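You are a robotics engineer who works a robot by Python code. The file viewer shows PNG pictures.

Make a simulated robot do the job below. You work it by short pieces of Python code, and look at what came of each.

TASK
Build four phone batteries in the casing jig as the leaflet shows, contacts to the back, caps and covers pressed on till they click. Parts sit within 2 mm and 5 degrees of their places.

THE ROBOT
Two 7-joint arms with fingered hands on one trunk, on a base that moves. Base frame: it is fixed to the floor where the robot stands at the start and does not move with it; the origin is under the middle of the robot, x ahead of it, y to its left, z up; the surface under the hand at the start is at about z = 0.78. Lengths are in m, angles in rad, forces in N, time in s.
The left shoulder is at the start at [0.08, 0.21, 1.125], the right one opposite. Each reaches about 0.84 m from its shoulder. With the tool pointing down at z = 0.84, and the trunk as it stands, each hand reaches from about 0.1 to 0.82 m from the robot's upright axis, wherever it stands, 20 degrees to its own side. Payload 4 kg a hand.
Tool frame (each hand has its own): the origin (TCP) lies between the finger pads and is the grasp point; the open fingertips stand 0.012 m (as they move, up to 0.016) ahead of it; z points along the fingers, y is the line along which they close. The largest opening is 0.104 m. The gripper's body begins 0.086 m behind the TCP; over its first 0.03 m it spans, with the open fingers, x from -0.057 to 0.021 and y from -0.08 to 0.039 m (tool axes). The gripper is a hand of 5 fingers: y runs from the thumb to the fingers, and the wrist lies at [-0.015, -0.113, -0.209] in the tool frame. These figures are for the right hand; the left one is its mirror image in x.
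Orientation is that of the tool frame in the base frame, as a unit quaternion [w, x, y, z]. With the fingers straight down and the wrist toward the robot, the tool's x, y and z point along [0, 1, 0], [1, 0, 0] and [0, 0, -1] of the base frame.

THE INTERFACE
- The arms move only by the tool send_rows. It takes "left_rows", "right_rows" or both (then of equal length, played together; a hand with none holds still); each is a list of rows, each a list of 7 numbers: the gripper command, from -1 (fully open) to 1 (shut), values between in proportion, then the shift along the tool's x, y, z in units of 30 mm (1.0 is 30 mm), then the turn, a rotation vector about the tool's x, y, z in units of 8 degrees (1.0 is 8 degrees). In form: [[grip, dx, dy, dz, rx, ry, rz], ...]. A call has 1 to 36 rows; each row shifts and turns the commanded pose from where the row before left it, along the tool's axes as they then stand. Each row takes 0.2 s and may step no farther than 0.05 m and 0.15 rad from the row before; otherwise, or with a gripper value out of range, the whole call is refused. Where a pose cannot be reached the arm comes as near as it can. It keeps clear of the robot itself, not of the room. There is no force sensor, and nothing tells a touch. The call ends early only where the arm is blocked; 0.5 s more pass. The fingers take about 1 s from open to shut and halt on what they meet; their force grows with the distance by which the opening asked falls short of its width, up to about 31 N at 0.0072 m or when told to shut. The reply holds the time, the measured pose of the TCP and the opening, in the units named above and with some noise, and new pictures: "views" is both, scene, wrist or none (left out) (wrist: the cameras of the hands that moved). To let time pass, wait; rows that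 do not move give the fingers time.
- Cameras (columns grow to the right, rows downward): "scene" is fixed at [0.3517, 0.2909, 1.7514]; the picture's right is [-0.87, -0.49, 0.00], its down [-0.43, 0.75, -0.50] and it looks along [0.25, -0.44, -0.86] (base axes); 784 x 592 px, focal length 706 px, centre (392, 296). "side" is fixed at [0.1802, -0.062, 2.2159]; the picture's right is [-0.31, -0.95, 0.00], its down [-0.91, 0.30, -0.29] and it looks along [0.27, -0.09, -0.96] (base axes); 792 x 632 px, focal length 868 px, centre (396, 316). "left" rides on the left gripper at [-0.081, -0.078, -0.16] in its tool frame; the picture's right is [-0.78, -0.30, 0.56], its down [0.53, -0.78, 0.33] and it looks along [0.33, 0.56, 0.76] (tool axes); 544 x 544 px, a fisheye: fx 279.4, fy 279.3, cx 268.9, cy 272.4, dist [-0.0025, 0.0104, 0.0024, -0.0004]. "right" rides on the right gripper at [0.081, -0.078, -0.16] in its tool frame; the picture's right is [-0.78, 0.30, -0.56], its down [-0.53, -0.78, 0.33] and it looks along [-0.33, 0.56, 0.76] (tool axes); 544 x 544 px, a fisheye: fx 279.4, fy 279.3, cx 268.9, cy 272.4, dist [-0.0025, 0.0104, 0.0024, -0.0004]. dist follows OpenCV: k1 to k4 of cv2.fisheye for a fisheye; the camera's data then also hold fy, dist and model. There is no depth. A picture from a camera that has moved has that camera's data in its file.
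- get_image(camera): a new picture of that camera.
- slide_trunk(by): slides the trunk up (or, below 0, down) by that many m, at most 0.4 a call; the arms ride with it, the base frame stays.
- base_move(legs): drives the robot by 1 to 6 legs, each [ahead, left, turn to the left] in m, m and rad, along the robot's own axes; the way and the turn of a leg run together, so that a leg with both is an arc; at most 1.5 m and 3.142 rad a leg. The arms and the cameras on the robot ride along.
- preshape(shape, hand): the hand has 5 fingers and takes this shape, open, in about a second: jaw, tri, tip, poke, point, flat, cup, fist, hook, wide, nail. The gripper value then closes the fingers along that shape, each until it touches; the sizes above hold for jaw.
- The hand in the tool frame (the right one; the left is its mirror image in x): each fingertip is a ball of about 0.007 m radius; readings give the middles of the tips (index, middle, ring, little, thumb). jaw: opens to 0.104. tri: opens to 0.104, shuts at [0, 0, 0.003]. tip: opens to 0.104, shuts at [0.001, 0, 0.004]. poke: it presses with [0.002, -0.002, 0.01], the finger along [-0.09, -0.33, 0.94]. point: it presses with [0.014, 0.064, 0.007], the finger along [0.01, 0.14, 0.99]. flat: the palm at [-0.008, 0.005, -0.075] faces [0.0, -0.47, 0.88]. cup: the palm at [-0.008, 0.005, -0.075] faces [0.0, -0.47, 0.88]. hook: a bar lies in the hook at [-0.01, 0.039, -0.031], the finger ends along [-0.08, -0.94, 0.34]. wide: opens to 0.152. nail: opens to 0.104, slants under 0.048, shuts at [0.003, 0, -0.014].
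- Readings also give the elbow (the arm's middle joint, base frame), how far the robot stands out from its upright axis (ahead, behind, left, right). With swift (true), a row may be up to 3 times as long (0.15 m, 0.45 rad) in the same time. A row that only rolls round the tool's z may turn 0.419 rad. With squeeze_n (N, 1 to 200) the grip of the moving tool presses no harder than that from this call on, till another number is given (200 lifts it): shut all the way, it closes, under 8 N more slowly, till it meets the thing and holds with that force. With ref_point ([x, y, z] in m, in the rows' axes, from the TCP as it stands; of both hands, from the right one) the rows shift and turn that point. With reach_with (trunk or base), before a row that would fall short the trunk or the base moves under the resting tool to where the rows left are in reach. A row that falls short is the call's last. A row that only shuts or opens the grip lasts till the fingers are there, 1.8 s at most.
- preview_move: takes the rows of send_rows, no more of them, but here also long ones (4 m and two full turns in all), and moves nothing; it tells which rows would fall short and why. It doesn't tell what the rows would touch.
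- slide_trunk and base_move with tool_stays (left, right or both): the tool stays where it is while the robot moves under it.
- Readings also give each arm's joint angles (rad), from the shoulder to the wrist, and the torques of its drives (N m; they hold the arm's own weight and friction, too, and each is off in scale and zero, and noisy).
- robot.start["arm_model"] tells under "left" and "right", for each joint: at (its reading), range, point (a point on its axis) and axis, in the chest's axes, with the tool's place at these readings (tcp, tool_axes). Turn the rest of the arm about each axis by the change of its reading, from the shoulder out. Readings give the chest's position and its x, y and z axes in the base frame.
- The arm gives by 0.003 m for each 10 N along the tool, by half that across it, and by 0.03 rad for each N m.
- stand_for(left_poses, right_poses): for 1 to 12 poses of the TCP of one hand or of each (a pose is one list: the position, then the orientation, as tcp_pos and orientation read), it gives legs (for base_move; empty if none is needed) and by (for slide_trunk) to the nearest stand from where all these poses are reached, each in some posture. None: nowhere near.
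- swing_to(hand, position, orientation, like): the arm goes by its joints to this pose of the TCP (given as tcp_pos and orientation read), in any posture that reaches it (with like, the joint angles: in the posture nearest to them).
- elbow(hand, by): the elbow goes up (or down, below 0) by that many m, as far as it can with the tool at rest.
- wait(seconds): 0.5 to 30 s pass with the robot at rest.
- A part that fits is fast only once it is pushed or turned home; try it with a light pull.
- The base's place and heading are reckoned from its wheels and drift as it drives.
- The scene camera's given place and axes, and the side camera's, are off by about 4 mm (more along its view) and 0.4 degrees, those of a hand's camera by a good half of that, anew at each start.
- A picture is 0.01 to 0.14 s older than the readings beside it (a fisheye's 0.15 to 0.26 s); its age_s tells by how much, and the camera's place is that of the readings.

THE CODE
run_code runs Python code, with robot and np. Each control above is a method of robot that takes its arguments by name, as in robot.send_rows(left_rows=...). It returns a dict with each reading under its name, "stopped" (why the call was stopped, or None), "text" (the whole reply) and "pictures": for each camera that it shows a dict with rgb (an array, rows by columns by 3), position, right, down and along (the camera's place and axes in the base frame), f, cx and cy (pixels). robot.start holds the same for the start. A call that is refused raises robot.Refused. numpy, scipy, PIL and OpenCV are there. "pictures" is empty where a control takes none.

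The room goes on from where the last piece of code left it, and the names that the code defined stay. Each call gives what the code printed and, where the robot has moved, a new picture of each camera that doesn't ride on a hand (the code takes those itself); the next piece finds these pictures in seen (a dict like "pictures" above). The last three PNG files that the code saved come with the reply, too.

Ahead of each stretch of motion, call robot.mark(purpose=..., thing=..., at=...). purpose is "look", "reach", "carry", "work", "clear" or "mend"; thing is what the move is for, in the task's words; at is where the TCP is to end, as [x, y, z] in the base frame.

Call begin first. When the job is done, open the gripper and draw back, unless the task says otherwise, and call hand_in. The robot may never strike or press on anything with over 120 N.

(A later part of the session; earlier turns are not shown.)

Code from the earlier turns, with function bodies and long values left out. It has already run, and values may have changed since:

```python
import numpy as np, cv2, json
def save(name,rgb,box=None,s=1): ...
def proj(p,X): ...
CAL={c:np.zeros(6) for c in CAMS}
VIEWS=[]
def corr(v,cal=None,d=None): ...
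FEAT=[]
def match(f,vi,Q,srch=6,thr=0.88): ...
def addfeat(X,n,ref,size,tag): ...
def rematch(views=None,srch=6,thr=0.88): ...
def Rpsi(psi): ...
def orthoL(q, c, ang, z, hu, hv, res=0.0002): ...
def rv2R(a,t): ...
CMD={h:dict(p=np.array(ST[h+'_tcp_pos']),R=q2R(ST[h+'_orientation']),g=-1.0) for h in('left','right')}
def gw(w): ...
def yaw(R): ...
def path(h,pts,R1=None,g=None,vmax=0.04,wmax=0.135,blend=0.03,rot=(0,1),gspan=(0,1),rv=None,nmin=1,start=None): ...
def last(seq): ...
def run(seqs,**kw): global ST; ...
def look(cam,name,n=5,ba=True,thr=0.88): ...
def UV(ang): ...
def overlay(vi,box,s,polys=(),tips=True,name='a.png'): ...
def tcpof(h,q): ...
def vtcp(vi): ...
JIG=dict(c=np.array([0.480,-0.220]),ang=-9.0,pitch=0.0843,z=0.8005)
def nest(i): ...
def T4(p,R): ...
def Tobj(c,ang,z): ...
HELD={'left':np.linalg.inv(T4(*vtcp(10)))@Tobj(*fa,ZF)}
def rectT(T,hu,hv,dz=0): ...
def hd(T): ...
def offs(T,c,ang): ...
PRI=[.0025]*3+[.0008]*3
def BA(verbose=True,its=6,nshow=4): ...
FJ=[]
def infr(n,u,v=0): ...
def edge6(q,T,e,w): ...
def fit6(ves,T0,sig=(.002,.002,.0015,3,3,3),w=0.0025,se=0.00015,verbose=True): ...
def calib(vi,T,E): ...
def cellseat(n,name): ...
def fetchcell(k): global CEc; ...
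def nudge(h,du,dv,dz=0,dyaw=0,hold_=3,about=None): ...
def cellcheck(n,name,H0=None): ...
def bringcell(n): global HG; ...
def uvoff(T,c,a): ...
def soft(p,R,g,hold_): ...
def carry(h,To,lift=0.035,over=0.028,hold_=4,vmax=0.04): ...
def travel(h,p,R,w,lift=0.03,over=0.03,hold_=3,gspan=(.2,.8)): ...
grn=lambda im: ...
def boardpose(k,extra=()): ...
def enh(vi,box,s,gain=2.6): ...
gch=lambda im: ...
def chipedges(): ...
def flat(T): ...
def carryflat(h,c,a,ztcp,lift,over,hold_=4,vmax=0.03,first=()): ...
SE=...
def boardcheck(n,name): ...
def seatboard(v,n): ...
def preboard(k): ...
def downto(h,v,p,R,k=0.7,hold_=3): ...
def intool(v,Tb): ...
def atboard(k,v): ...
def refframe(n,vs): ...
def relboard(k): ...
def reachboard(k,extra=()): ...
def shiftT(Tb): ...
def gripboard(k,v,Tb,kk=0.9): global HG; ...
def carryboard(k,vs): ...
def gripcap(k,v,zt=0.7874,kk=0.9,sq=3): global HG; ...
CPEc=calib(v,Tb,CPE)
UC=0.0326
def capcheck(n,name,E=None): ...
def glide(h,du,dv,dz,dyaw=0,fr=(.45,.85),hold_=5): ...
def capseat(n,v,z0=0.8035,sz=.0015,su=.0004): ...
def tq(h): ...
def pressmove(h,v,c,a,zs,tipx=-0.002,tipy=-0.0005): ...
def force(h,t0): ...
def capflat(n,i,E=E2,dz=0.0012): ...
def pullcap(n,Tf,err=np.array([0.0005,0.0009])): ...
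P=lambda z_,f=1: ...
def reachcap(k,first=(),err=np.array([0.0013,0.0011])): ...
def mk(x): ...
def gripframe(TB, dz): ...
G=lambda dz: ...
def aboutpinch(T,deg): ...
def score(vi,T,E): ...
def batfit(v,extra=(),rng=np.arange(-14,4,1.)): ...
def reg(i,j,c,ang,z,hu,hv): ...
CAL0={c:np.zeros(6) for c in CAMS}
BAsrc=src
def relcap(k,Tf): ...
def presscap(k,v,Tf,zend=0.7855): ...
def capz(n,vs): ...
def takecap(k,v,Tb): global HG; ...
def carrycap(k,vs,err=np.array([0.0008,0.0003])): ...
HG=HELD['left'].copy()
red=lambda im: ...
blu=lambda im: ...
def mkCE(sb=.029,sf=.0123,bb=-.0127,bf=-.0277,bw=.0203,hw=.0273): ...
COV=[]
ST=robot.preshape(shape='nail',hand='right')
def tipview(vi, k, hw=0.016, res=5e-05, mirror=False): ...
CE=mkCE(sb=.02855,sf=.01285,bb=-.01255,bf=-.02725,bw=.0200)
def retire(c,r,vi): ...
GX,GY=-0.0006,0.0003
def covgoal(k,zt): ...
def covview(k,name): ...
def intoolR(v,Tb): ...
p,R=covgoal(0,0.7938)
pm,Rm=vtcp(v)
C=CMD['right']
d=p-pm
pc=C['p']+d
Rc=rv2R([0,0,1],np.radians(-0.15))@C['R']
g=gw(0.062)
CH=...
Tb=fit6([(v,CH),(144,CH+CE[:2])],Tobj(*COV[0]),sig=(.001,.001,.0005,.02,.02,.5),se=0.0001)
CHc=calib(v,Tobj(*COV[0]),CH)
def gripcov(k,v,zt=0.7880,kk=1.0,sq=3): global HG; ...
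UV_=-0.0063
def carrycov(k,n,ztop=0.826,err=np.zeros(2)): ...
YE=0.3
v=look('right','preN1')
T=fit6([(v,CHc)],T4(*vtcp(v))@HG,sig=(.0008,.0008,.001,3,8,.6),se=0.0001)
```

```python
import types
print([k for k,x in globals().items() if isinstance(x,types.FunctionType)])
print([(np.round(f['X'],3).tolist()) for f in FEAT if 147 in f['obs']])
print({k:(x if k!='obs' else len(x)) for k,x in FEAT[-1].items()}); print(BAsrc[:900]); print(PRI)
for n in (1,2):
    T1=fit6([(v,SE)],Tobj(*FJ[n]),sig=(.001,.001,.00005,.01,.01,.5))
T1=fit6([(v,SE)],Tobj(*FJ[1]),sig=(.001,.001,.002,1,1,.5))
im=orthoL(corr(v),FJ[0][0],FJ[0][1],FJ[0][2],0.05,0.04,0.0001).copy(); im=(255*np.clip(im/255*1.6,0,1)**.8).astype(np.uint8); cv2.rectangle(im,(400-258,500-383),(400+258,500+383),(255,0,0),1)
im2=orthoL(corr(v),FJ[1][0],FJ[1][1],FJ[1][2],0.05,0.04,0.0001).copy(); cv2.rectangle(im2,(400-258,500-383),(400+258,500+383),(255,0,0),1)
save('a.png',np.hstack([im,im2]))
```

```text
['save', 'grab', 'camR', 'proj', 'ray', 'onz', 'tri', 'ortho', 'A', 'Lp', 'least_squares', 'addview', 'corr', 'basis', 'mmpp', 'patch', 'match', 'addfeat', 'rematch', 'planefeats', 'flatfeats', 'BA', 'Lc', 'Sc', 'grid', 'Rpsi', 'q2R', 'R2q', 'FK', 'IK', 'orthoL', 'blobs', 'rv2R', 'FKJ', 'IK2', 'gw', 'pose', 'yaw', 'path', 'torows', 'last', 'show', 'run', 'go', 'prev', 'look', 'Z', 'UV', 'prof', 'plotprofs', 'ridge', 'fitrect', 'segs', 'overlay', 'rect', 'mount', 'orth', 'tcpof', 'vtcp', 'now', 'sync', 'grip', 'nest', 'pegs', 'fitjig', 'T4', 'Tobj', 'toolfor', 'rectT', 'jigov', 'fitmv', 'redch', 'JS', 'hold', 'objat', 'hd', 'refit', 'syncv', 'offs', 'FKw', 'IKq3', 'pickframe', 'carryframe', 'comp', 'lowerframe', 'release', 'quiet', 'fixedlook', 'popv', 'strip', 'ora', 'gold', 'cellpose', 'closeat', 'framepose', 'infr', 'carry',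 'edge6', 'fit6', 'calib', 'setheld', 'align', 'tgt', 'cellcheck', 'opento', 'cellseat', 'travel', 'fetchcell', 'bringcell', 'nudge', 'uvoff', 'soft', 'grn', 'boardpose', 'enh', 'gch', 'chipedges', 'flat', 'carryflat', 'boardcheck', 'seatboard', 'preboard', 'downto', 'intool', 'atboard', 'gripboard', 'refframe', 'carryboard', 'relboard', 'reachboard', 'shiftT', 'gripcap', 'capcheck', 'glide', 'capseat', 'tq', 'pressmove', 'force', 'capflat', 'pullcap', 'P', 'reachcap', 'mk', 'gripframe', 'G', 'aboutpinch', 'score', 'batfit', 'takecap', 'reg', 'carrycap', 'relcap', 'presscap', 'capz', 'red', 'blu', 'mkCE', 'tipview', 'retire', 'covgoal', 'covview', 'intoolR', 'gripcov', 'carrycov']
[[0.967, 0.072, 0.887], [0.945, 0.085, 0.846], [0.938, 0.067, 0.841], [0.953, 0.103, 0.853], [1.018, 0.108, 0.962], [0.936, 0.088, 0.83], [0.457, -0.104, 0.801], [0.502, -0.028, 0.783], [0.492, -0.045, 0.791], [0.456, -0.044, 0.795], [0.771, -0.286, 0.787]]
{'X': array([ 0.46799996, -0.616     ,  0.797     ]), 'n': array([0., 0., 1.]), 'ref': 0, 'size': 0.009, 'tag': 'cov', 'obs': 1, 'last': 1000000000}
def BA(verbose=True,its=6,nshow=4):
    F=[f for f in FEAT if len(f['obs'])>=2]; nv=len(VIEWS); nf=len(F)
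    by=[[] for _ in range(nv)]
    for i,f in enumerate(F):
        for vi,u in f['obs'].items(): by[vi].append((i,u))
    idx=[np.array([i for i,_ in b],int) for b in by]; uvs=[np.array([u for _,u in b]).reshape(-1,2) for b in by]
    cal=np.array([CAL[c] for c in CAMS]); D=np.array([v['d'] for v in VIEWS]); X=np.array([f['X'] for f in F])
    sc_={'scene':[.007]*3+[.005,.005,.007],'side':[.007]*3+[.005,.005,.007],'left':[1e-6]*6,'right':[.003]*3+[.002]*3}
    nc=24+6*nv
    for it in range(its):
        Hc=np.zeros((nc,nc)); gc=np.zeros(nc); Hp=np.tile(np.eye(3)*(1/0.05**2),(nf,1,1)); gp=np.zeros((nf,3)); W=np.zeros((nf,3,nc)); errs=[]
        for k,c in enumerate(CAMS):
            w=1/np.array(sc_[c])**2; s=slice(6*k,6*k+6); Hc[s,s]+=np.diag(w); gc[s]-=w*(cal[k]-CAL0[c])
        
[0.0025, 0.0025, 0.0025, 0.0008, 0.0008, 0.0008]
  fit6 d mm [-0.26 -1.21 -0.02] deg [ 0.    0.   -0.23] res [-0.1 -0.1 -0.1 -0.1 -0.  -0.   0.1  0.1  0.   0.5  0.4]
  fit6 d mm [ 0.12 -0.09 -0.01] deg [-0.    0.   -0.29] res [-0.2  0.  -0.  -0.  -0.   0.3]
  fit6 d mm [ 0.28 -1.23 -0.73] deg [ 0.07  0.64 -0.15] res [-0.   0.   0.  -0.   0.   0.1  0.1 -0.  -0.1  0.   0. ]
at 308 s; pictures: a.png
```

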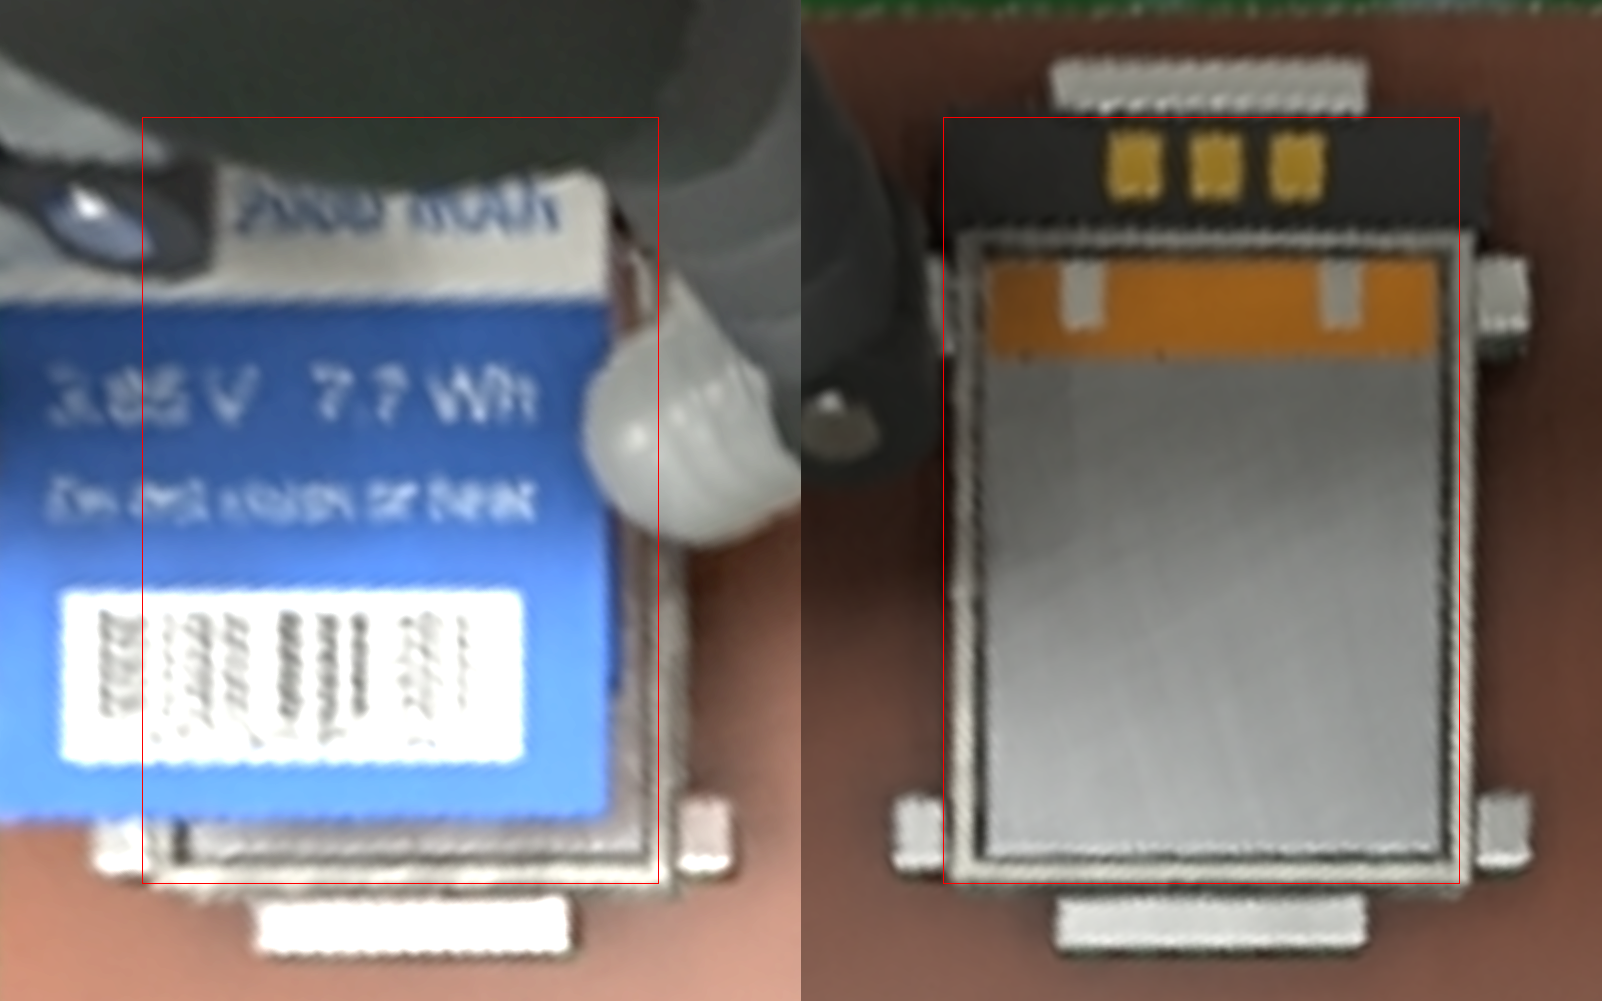

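```python
from collections import Counter
print(Counter((f['tag'],f['last']>200) for f in FEAT))
print([(f['tag'],np.round(f['X'],3).tolist(),f['ref'],len(f['obs']),f['size']) for f in FEAT if f['last']>200 and abs(f['X'][0]-.48)<.09 and -0.43<f['X'][1]<0])
```

```text
Counter({('A', True): 70, ('B', True): 70, ('parts', True): 60, ('jig', True): 50, ('cov', True): 32, ('cov', False): 8})
[('jig', [0.457, -0.104, 0.801], 3, 13, 0.009), ('jig', [0.472, -0.062, 0.801], 3, 11, 0.009), ('jig', [0.511, -0.154, 0.801], 3, 17, 0.009), ('jig', [0.44, -0.412, 0.784], 3, 41, 0.009), ('jig', [0.524, -0.07, 0.802], 3, 11, 0.009), ('jig', [0.46, -0.146, 0.801], 3, 18, 0.009), ('jig', [0.463, -0.12, 0.801], 3, 10, 0.009), ('jig', [0.459, -0.415, 0.785], 3, 40, 0.009), ('jig', [0.433, -0.314, 0.801], 3, 12, 0.009), ('jig', [0.475, -0.38, 0.801], 3, 10, 0.009), ('jig', [0.436, -0.288, 0.801], 3, 16, 0.009), ('jig', [0.446, -0.229, 0.801], 3, 16, 0.009), ('jig', [0.502, -0.212, 0.801], 3, 18, 0.009), ('jig', [0.499, -0.238, 0.801], 3, 14, 0.009), ('jig', [0.54, -0.117, 0.801], 3, 12, 0.009), ('jig', [0.443, -0.396, 0.785], 3, 8, 0.009), ('jig', [0.512, -0.285, 0.802], 3, 25, 0.009), ('jig', [0.458, -0.398, 0.795], 3, 14, 0.009), ('jig', [0.462, -0.075, 0.801], 3, 11, 0.009), ('jig', [0.514, -0.128, 0.801], 3, 8, 0.009), ('jig', [0.526, -0.202, 0.802], 3, 16, 0.009), ('jig', [0.417, -0.356, 0.802], 3, 11, 0.009), ('jig', [0.422, -0.371, 0.801], 3, 10, 0.009), ('jig', [0.487, -0.296, 0.802], 3, 15, 0.009), ('jig', [0.451, -0.205, 0.801], 3, 21, 0.009), ('jig', [0.43, -0.273, 0.802], 3, 16, 0.009), ('jig', [0.444, -0.188, 0.801], 3, 18, 0.009), ('jig', [0.504, -0.34, 0.801], 3, 15, 0.009), ('jig', [0.502, -0.028, 0.783], 3, 59, 0.009), ('jig', [0.485, -0.322, 0.801], 3, 13, 0.009), ('jig',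 [0.422, -0.327, 0.8], 3, 13, 0.009), ('jig', [0.531, -0.171, 0.801], 3, 27, 0.009), ('jig', [0.448, -0.158, 0.801], 3, 16, 0.009), ('jig', [0.5, -0.369, 0.802], 3, 15, 0.009), ('jig', [0.518, -0.255, 0.801], 3, 27, 0.009), ('jig', [0.435, -0.243, 0.801], 3, 18, 0.009), ('jig', [0.544, -0.088, 0.801], 3, 14, 0.009), ('jig', [0.52, -0.031, 0.784], 3, 62, 0.009), ('jig', [0.506, -0.039, 0.795], 3, 1, 0.009), ('jig', [0.542, -0.37, 0.787], 3, 82, 0.009), ('jig', [0.424, -0.037, 0.795], 3, 1, 0.009), ('jig', [0.521, -0.049, 0.792], 3, 42, 0.009), ('jig', [0.492, -0.045, 0.791], 3, 41, 0.009), ('jig', [0.402, -0.383, 0.797], 3, 122, 0.009), ('jig', [0.392, -0.057, 0.795], 3, 1, 0.009), ('jig', [0.505, -0.4, 0.797], 3, 97, 0.009), ('jig', [0.456, -0.044, 0.795], 3, 50, 0.009), ('jig', [0.397, -0.188, 0.828], 3, 1, 0.009), ('jig', [0.541, -0.226, 0.781], 3, 18, 0.009), ('jig', [0.418, -0.342, 0.799], 3, 3, 0.009), ('parts', [0.563, -0.352, 0.796], 3, 7, 0.009), ('parts', [0.566, -0.339, 0.798], 3, 11, 0.009), ('parts', [0.564, -0.329, 0.798], 3, 5, 0.009), ('parts', [0.559, -0.06, 0.796], 3, 50, 0.009), ('parts', [0.555, -0.24, 0.797], 3, 1, 0.009), ('parts', [0.559, -0.188, 0.781], 3, 42, 0.009), ('parts', [0.566, -0.227, 0.781], 3, 2, 0.009)]
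at 308 s; pictures: none, as the robot has not moved
```

```python
def framefeats(n,ref,first,Tf=None):
    Tf=Tobj(*FJ[n]) if Tf is None else Tf
    for u,v_,dz,sz in [(.0326,.008,.0013,.006),(.0326,-.008,.0013,.006),(.0185,.013,-.0008,.005),(.0185,-.013,-.0008,.005),(.0255,.024,0,.005),(.0255,-.024,0,.005),(-.0365,.024,0,.004),(-.0365,-.024,0,.004),(.0145,.021,-.001,.004),(.0145,-.021,-.001,.004)]:
        addfeat((Tf@np.r_[u,v_,dz,1])[:3],[0,0,1],ref,sz,'fr%d'%n); FEAT[-1]['first']=first
def pegfeats(n,ref):
    U,V=UV(JIG['ang'])
    for u,v_ in [(-.043,.014),(-.043,-.014),(.043,.014),(.043,-.014),(-.033,.030),(-.033,-.030),(.021,.03),(.021,-.03)]:
        addfeat(np.r_[nest(n),0.801]+u*U+v_*V,[0,0,1],ref,.0055,'peg%d'%n); FEAT[-1]['first']=116
n0=len(FEAT)
for n,ref,first in [(1,130,125),(2,138,133),(3,143,143),(0,122,116)]:
    Tf=fit6([(ref,SE)],Tobj(*FJ[n]),sig=(.001,.001,.00005,.01,.01,.5)); framefeats(n,ref,first,Tf); pegfeats(n,ref)
vs=list(range(116,148))
def rematch2(F,views,srch,thr):
    Q=[corr(v_) for v_ in VIEWS]
    for f in F:
        for vi in views:
            if vi==f['ref'] or vi>f['last'] or vi<f.get('first',0): continue
            u=match(f,vi,Q,srch,thr)
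            if u is None: f['obs'].pop(vi,None)
            else: f['obs'][vi]=u
rematch2(FEAT[n0:],vs,9,0.85); BA(0,its=3); rematch2(FEAT[n0:],vs,4,0.85); rematch([147],4,0.85); BA(1,its=4,nshow=6)
print([(f['tag'],round(f['X'][2],4),len(f['obs'])) for f in FEAT[n0:] if 147 in f['obs']])
print(CAL['right'],vtcp(147)[0])
for n in (1,2): T1=fit6([(v,SE)],Tobj(*FJ[n]),sig=(.001,.001,.00005,.01,.01,.5))
T1=fit6([(v,SE)],Tobj(*FJ[1]),sig=(.001,.001,.002,1,1,.5))
```

```text
fit6 d mm [-0.34 -1.01 -0.02] deg [-0.    0.   -0.01] res [-0.2 -0.2 -0.1 -0.3 -0.2  0.   0.1  0.1  0.1  0.3  0.3]
  fit6 d mm [-0.16 -0.06 -0.02] deg [ 0.    0.   -0.26] res [-0.1 -0.1 -0.  -0.1 -0.2 -0.1  0.1  0.1  0.1  0.2  0.2]
  fit6 d mm [-0.03 -0.34 -0.02] deg [ 0.    0.   -0.08] res [-0.1 -0.1 -0.1 -0.1 -0.1 -0.1  0.   0.   0.1  0.4  0.2]
  fit6 d mm [-0.83 -0.51 -0.03] deg [-0.    0.    0.01] res [-0.2 -0.1 -0.1 -0.3 -0.2 -0.1  0.2  0.2  0.2  0.3  0.2]
142 parkR 128 0.07 [ 0.4 -0.9  0.3 -0.2  0.6  0.2]
143 upCap4 58 0.12 [-0.5  0.4  0.5 -0.5  0.1  0.6]
144 preCov1 127 0.14 [-0.5  0.2 -0.2 -0.1 -0.   0.1]
145 atCov1 103 0.12 [-0.3 -0.4  0.2 -0.2  0.4 -0.3]
146 gripCov1 97 0.14 [-2.7  0.6  1.2 -0.6 -0.9 -0.7]
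147 preN1 35 0.15 [-0.5  0.1 -0.2 -0.7  0.3 -0. ]
[('fr1', np.float64(0.8031), 7), ('fr1', np.float64(0.8037), 7), ('fr1', np.float64(0.8024), 12), ('fr1', np.float64(0.8021), 16), ('fr1', np.float64(0.8023), 7), ('fr1', np.float64(0.8021), 13), ('peg1', np.float64(0.8013), 15), ('peg1', np.float64(0.8013), 16), ('peg1', np.float64(0.802), 13), ('peg1', np.float64(0.8016), 11), ('peg1', np.float64(0.8014), 17), ('peg1', np.float64(0.8016), 25), ('peg1', np.float64(0.8017), 28), ('fr2', np.float64(0.8025), 14), ('fr2', np.float64(0.8018), 8), ('peg2', np.float64(0.8013), 21), ('peg2', np.float64(0.8016), 23), ('peg2', np.float64(0.8015), 31), ('peg0', np.float64(0.8012), 8), ('peg0', np.float64(0.8013), 9), ('peg0', np.float64(0.8015), 18)]
[-0.00292827 -0.00105366  0.00004159  0.00268944  0.00081614 -0.00177174] [ 0.4936625  -0.09548553  0.81636303]
  fit6 d mm [-0.58 -0.88 -0.02] deg [ 0.    0.   -0.25] res [-0.1 -0.1 -0.1 -0.1 -0.  -0.   0.1  0.1  0.   0.5  0.4]
  fit6 d mm [-0.25  0.24 -0.01] deg [-0.    0.   -0.36] res [-0.2  0.  -0.  -0.  -0.   0.3]
  fit6 d mm [-0.05 -0.88 -0.69] deg [ 0.08  0.65 -0.18] res [-0.   0.   0.  -0.   0.   0.1  0.  -0.  -0.1  0.   0. ]
at 308 s; pictures: none, as the robot has not moved
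```

```python
refframe(0,(120,121,122,123,124)); refframe(1,(127,128,129,130,131,147)); refframe(2,(136,137,138,140,143)); refframe(3,(143,))
for n,i in [(0,122),(1,147),(1,130),(2,143),(3,143)]:
    T_=fit6([(i,CPEc)],Tobj(*FJ[n])@T4([UC,0,.0012],np.eye(3)),sig=(.002,.002,.00001,.01,.01,.5),se=0.0001,verbose=False); offs(T_,*infr(n,UC)[:2])
FV=[('u',-.0375,(-.022,-.008),'peak',None),('u',-.0375,(-.008,.008),'peak',None),('u',-.0375,(.008,.022),'peak',None),('v',-.025,(-.035,-.025),'peak',None),('v',-.025,(-.025,-.012),'peak',None),('v',.025,(-.036,-.033),'peak',None)]
q=corr(v); print([ (round(edge6(q,Tobj(*FJ[0]),e,.0014)[0]*1e3,2)) for e in FV]); print([ (round(edge6(q,Tobj(*FJ[1]),e,.0014)[0]*1e3,2)) for e in FV])
T=fit6([(v,CHc)],T4(*vtcp(v))@HG,sig=(.0008,.0008,.001,3,8,.6),se=0.0001); intoolR(v,T); offs(T,*infr(0,UV_)[:2]); print(CMD['right']['p'])
im=orthoL(corr(v),FJ[0][0],FJ[0][1],FJ[0][2],0.05,0.04,0.0001).copy(); im=(255*np.clip(im/255*1.3,0,1)**.8).astype(np.uint8); cv2.rectangle(im,(400-258,500-383),(400+258,500+383),(255,0,0),1)
im2=orthoL(corr(122),FJ[0][0],FJ[0][1],FJ[0][2],0.05,0.04,0.0001).copy(); cv2.rectangle(im2,(400-258,500-383),(400+258,500+383),(255,0,0),1)
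save('a.png',np.hstack([im,im2]))
```

```text
fit6 d mm [-0.71 -0.31 -0.12] deg [-0.    0.    0.12] res [-0.  -0.1 -0.1 -0.2 -0.1 -0.   0.2  0.1  0.1  0.2  0.2 -0.1 -0.1 -0.1 -0.2 -0.2 -0.1  0.2  0.1  0.1  0.3  0.2 -0.2 -0.1 -0.1 -0.2 -0.2 -0.1  0.2  0.2  0.1  0.3  0.2 -0.1 -0.1 -0.  -0.2 -0.1  0.1
  0.2  0.2  0.1  0.3  0.3 -0.1 -0.1 -0.1 -0.2 -0.2 -0.1  0.2  0.2  0.1  0.2  0.2]
0 (array([ 0.50023572, -0.09634924]), np.float64(-9.06563889392184), 0.8029)
  fit6 d mm [-0.4  -0.92 -0.13] deg [ 0.    0.   -0.09] res [-0.1 -0.1 -0.1 -0.2 -0.1 -0.   0.1  0.1  0.   0.3  0.3 -0.  -0.1 -0.  -0.2 -0.2 -0.1  0.1  0.   0.   0.3  0.3 -0.2 -0.1 -0.1 -0.2 -0.2  0.   0.1  0.1  0.   0.3  0.3 -0.1 -0.2 -0.1 -0.2 -0.2 -0.
  0.1  0.1  0.   0.3  0.3 -0.1 -0.1 -0.1 -0.2 -0.2 -0.   0.2  0.1 -0.   0.3  0.3 -0.2 -0.2 -0.2  0.  -0.  -0.   0.2  0.1  0.   0.3  0.3]
1 (array([ 0.48687592, -0.18012801]), np.float64(-9.365293510962923), 0.8029)
  fit6 d mm [-0.13 -0.16 -0.11] deg [-0.    0.   -0.29] res [-0.2 -0.1 -0.1 -0.1 -0.1 -0.   0.1  0.1  0.1  0.2  0.1 -0.1 -0.1 -0.2 -0.2 -0.1 -0.   0.1  0.1  0.1  0.2  0.1 -0.1 -0.1 -0.1 -0.2 -0.1 -0.1  0.1  0.1  0.1  0.2  0.1 -0.  -0.1 -0.1 -0.2 -0.1 -0.
  0.1  0.1  0.1  0.2  0.2 -0.  -0.1 -0.1 -0.1 -0.1 -0.   0.1  0.1  0.1  0.3  0.2]
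2 (array([ 0.47344033, -0.26431873]), np.float64(-9.120576500264509), 0.8029)
  fit6 d mm [-0.03 -0.21 -0.02] deg [ 0.    0.   -0.09] res [-0.2 -0.1 -0.1 -0.1 -0.  -0.1  0.1  0.   0.1  0.4  0.3]
3 (array([ 0.46057257, -0.34798434]), np.float64(-9.15929566481706), 0.8029)
  off u,v mm 0.03 0.08 deg 0.14 z 0.8041 tilt [0. 0.]
  off u,v mm -0.07 -0.12 deg 0.09 z 0.8041 tilt [0. 0.]
  off u,v mm -0.02 -0.03 deg 0.12 z 0.8041 tilt [0. 0.]
  off u,v mm 0.1 0.11 deg 0.26 z 0.8041 tilt [0. 0.]
  off u,v mm 0.08 0.05 deg 0.17 z 0.8041 tilt [ 0. -0.]
[np.float64(0.4), np.float64(0.35), np.float64(0.35), np.float64(-0.2), np.float64(-0.25), np.float64(1.35)]
[np.float64(0.25), np.float64(0.3), np.float64(0.3), np.float64(0.25), np.float64(0.15), np.float64(0.0)]
  fit6 d mm [ 0.08 -0.31  0.24] deg [-0.51  0.3   0.01] res [ 0.  -0.1  0.  -0.   0.1  0.   0.  -0.   0.  -0.  -0.  -0.  -0. ]
  in tool mm [-0.6   0.08 -9.23] yaw -0.18 tcp [ 0.4937 -0.0955  0.8164] w 0.0555
  off u,v mm 0.3 -0.08 deg -0.2 z 0.8256 tilt [-0.29  0.34]
[ 0.49418652 -0.09544063  0.81700637]
at 308 s; pictures: a.png
```

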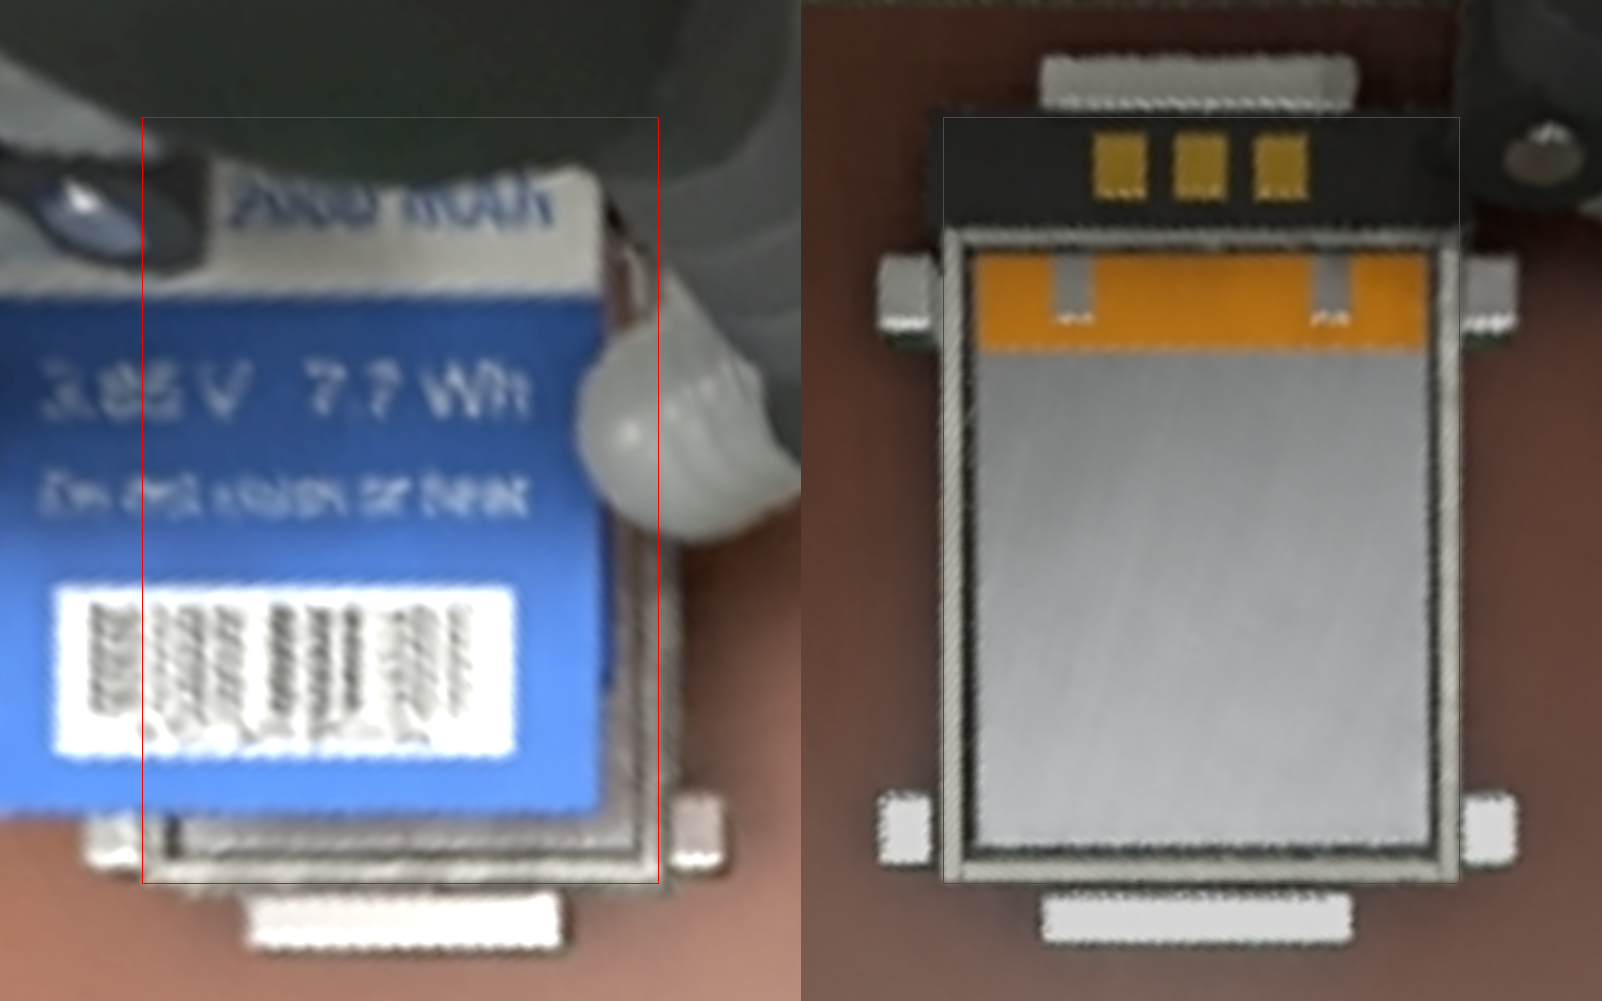

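```python
HG=HELD['right']=np.linalg.inv(T4(*vtcp(v)))@T
def covcheck(n,name,held=True):
    v=look('right',name); T=fit6([(v,CHc)],T4(*vtcp(v))@HG,sig=(.0008,.0008,.001,3,8,.6),se=0.0001); intoolR(v,T); offs(T,*infr(n,UV_)[:2]); print('  cmd',CMD['right']['p'].round(4))
    q=corr(v); print('  rim',[float(round(edge6(q,Tobj(*FJ[n]),e,.0012)[0]*1e3,2)) for e in FV[:4]])
    if n<3: fit6([(v,SE)],Tobj(*FJ[n+1]),sig=(.001,.001,.00005,.01,.01,.5))
    overlay(v,(190,250,330,385),8,[rectT(T,.0322,.0273),rectT(Tobj(*FJ[n]),.0383,.0258)],tips=False)
    save('b.png',enh(v,(190,250,330,385),8,1.6)); return v,T
for f in FEAT:
    if f['tag']=='fr0': f['last']=146
glide('right',-0.0002,0,-0.0155,0.15,fr=(.3,.6,.82,.93),hold_=6)
v,T=covcheck(0,'hovN1')
```

```text
right t 311.8 p [ 0.4937 -0.0954  0.8003] yaw 81.00 err mm [-0.3  0.  -1.3] deg [-0.11  0.26  0.14] w 0.0555 stop None
148 hovN1 30 0.12 [-1.2  0.8  0.2 -0.8  1.6 -0.6]
  fit6 d mm [-1.01 -2.24  2.23] deg [-1.99  2.24 -0.82] res [ 0.   0.   0.1 -0.1  0.1 -0.1 -0.1  0.   0.1 -0.3  0.1 -0.1  0. ]
  in tool mm [  0.44  -2.16 -11.46] yaw -1.05 tcp [ 0.4936 -0.0973  0.7998] w 0.0555
  off u,v mm -0.47 -4.14 deg -1.05 z 0.8113 tilt [2.24 1.94]
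  cmd [ 0.494  -0.0954  0.8015]
  rim [0.25, 0.1, 0.15, -1.2]
  fit6 d mm [-0.19  0.06 -0.02] deg [ 0.    0.   -0.19] res [-0.2 -0.2 -0.  -0.1 -0.1  0.1 -0.   0.   0.4  0.4]
at 313 s; pictures: scene, side, a.png, b.png
```

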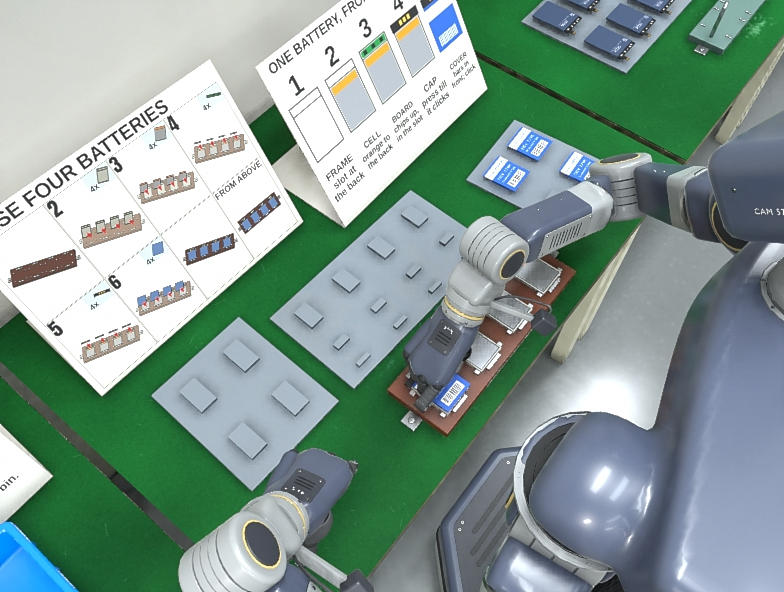

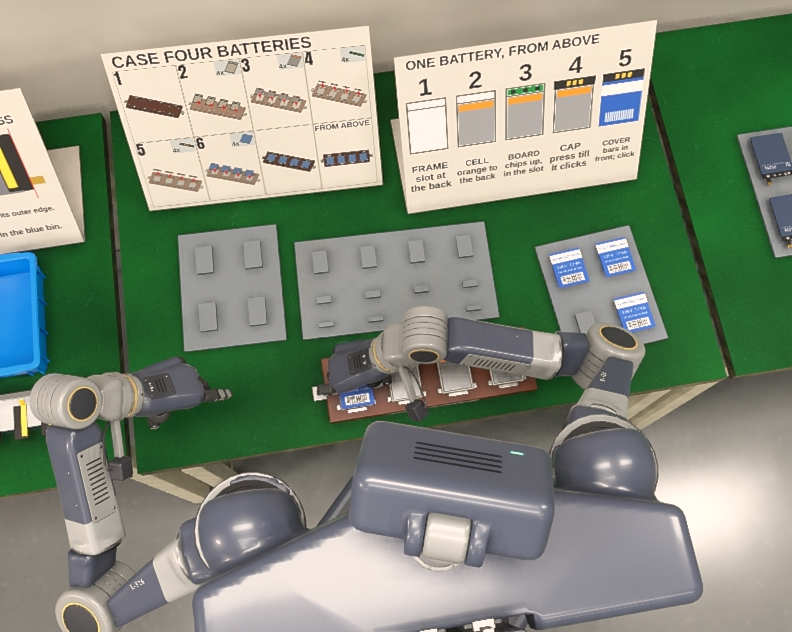

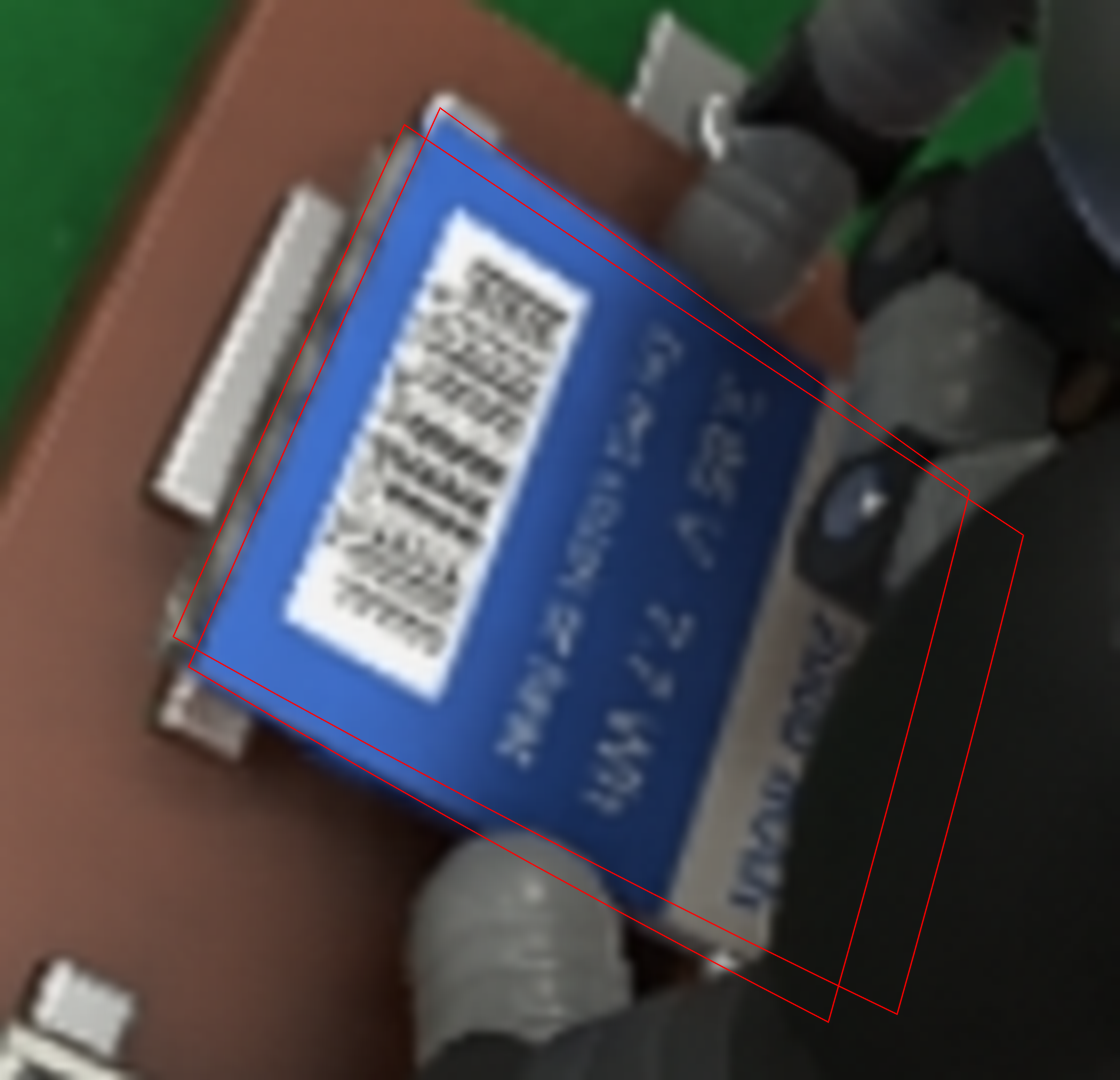

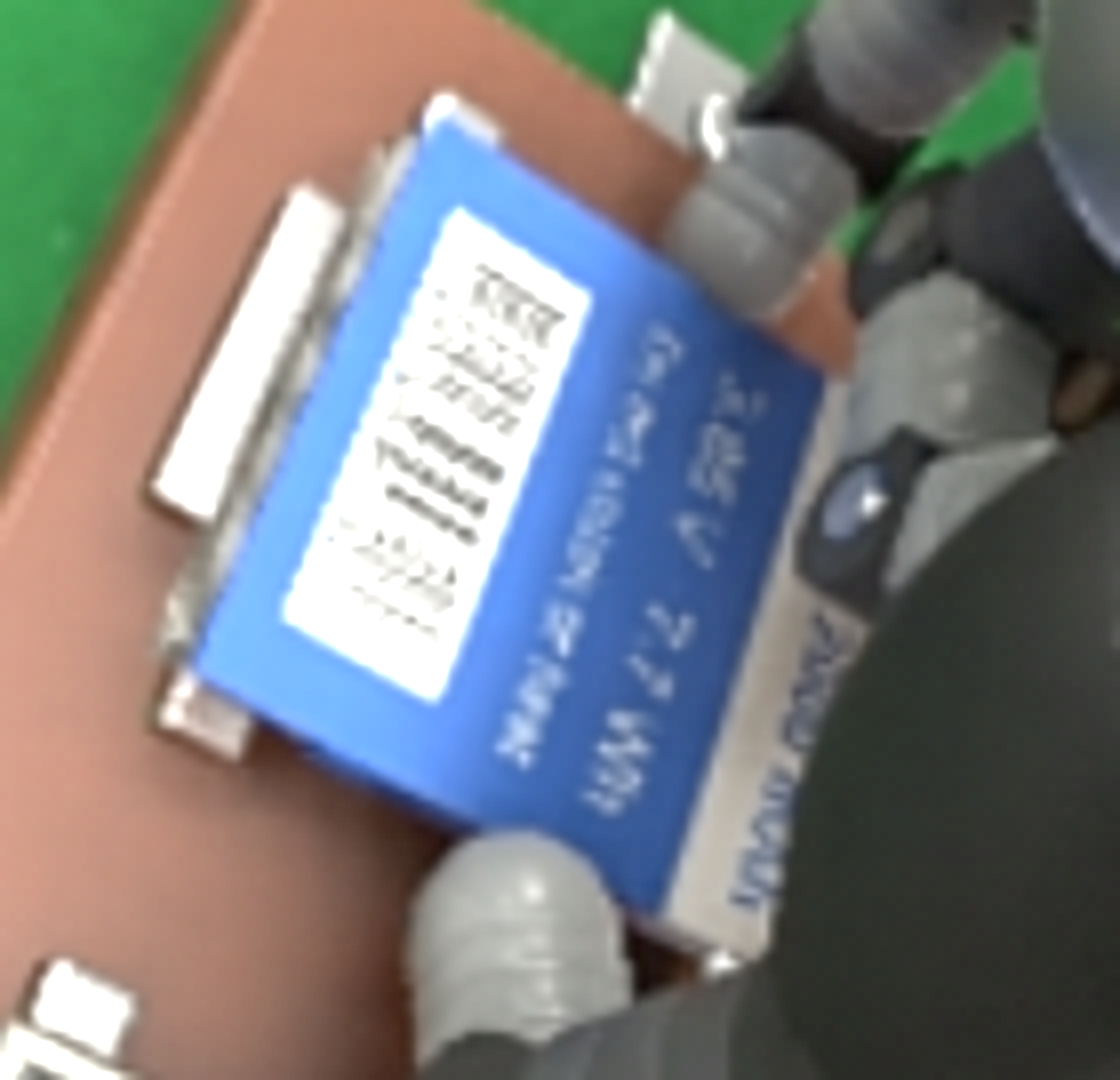

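```python
T147=T4(*vtcp(147))@HG; T148=T4(*vtcp(148))@HG
def lab(vi,T,hu=.036,hv=.032,res=.0001):
    nu=int(round(hu/res)); nv=int(round(hv/res))
    P=T[:3,3]-np.arange(-nu,nu+1)[:,None,None]*res*T[:3,0]-np.arange(-nv,nv+1)[None,:,None]*res*T[:3,1]
    q=corr(vi); uv=proj(q,P).astype(np.float32); return cv2.remap(q['rgb'],uv[...,0],uv[...,1],cv2.INTER_CUBIC)
save('a.png',np.hstack([lab(147,T147),lab(148,T148)]))
for i,TT in ((147,T147),(148,T148)): print([float(round(edge6(corr(i),TT,e,.0014)[0]*1e3,2)) for e in CHc])
offs(T148,*infr(0,UV_)[:2])
print(VIEWS[148]['tcp'][0],vtcp(148)[0],tcpof('right',corr(VIEWS[148],None,np.zeros(6)))[0],tcpof('right',VIEWS[148])[0])
```

```text
[-0.0, -0.1, -0.0, -0.0, 0.05, -0.0, 0.0, -0.35, -0.3, -0.35, -0.05, -0.05, -0.35]
[0.15, 0.05, 0.05, 0.1, 0.15, 0.1, 0.05, -0.45, -0.4, 0.1, 0.05, 0.0, -0.45]
  off u,v mm 0.56 -1.91 deg -0.18 z 0.809 tilt [-0.3   0.36]
[ 0.4944 -0.0966  0.8001] [ 0.49362734 -0.09733938  0.79979741] [ 0.49550011 -0.09735621  0.80254142] [ 0.49371589 -0.09536798  0.80026124]
at 313 s; pictures: a.png
```

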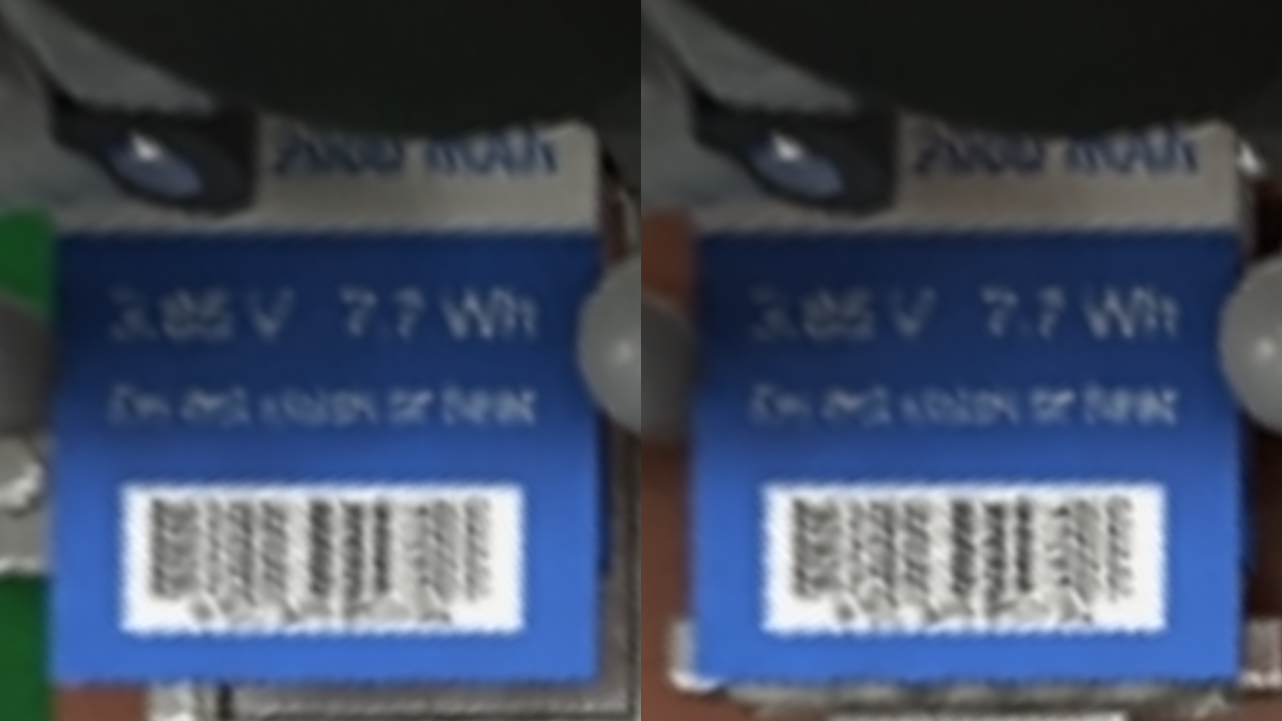

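```python
CAL0['right']=CAL['right'].copy(); BAsrc=BAsrc.replace("'right':[.003]*3+[.002]*3","'right':[1e-6]*6"); exec(BAsrc)
CHi=CHc[:9]+CHc[10:12]
T=fit6([(147,CHc)],T4(*vtcp(147))@HG,sig=(.0005,.0005,.0005,2,4,.6),se=0.0001); HG=HELD['right']=intoolR(147,T)
def covcheck(n,name,sig=(.0003,.0003,.0003,1,4,.4)):
    v=look('right',name); T=fit6([(v,CHi)],T4(*vtcp(v))@HG,sig=sig,se=0.0001); intoolR(v,T); offs(T,*infr(n,UV_)[:2]); print('  cmd',CMD['right']['p'].round(4))
    q=corr(v); print('  rim',[float(round(edge6(q,Tobj(*FJ[n]),e,.0012)[0]*1e3,2)) for e in FV[:3]])
    if n<3: fit6([(v,SE)],Tobj(*FJ[n+1]),sig=(.001,.001,.00005,.01,.01,.5))
    overlay(v,(190,250,330,385),8,[rectT(T,.0322,.0273),rectT(Tobj(*FJ[n]),.0383,.0258)],tips=False)
    save('b.png',enh(v,(190,250,330,385),8,1.6)); return v,T
T=fit6([(148,CHi)],T4(*vtcp(148))@HG,sig=(.0003,.0003,.0003,1,4,.4),se=0.0001); offs(T,*infr(0,UV_)[:2])
glide('right',-0.0004,0.0019,0,0.1,hold_=6)
v,T=covcheck(0,'hovN1b')
```

```text
fit6 d mm [-0.01 -0.35 -0.01] deg [-0.1   0.07 -0.03] res [ 0.  -0.   0.   0.   0.1  0.1 -0.  -0.   0.  -0.  -0.  -0.1 -0. ]
  in tool mm [-0.58 -0.27 -9.22] yaw -0.21 tcp [ 0.4937 -0.0952  0.8164] w 0.0555
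  fit6 d mm [ 0.07 -0.06  0.05] deg [-0.08 -0.07  0.11] res [ 0.  -0.  -0.  -0.   0.1  0.1  0.   0.  -0.  -0.  -0. ]
  off u,v mm 0.61 -2.32 deg -0.1 z 0.8091 tilt [-0.27  0.54]
right t 315.8 p [ 0.4929 -0.0936  0.7999] yaw 81.00 err mm [-1.  -0.1 -1.6] deg [0.06 0.48 0.04] w 0.0555 stop None
149 hovN1b 31 0.16 [-2.9  2.8 -1.9 -0.7  0.1 -0.7]
  fit6 d mm [ 0.06 -0.06  0.04] deg [-0.06 -0.15  0.12] res [ 0.  -0.   0.   0.   0.1  0.1  0.  -0.  -0.  -0.  -0.1]
  in tool mm [-0.65 -0.33 -9.26] yaw -0.09 tcp [ 0.4928 -0.0946  0.8003] w 0.0555
  off u,v mm -0.66 0.29 deg -0.08 z 0.8095 tilt [-0.31  0.45]
  cmd [ 0.4939 -0.0935  0.8015]
  rim [1.15, 1.15, 1.15]
  fit6 d mm [-0.22  0.08 -0.02] deg [ 0.    0.   -0.15] res [-0.2 -0.1 -0.  -0.1 -0.1 -0.1  0.1  0.1  0.1  0.5  0.5]
at 316 s; pictures: scene, side, a.png, b.png
```

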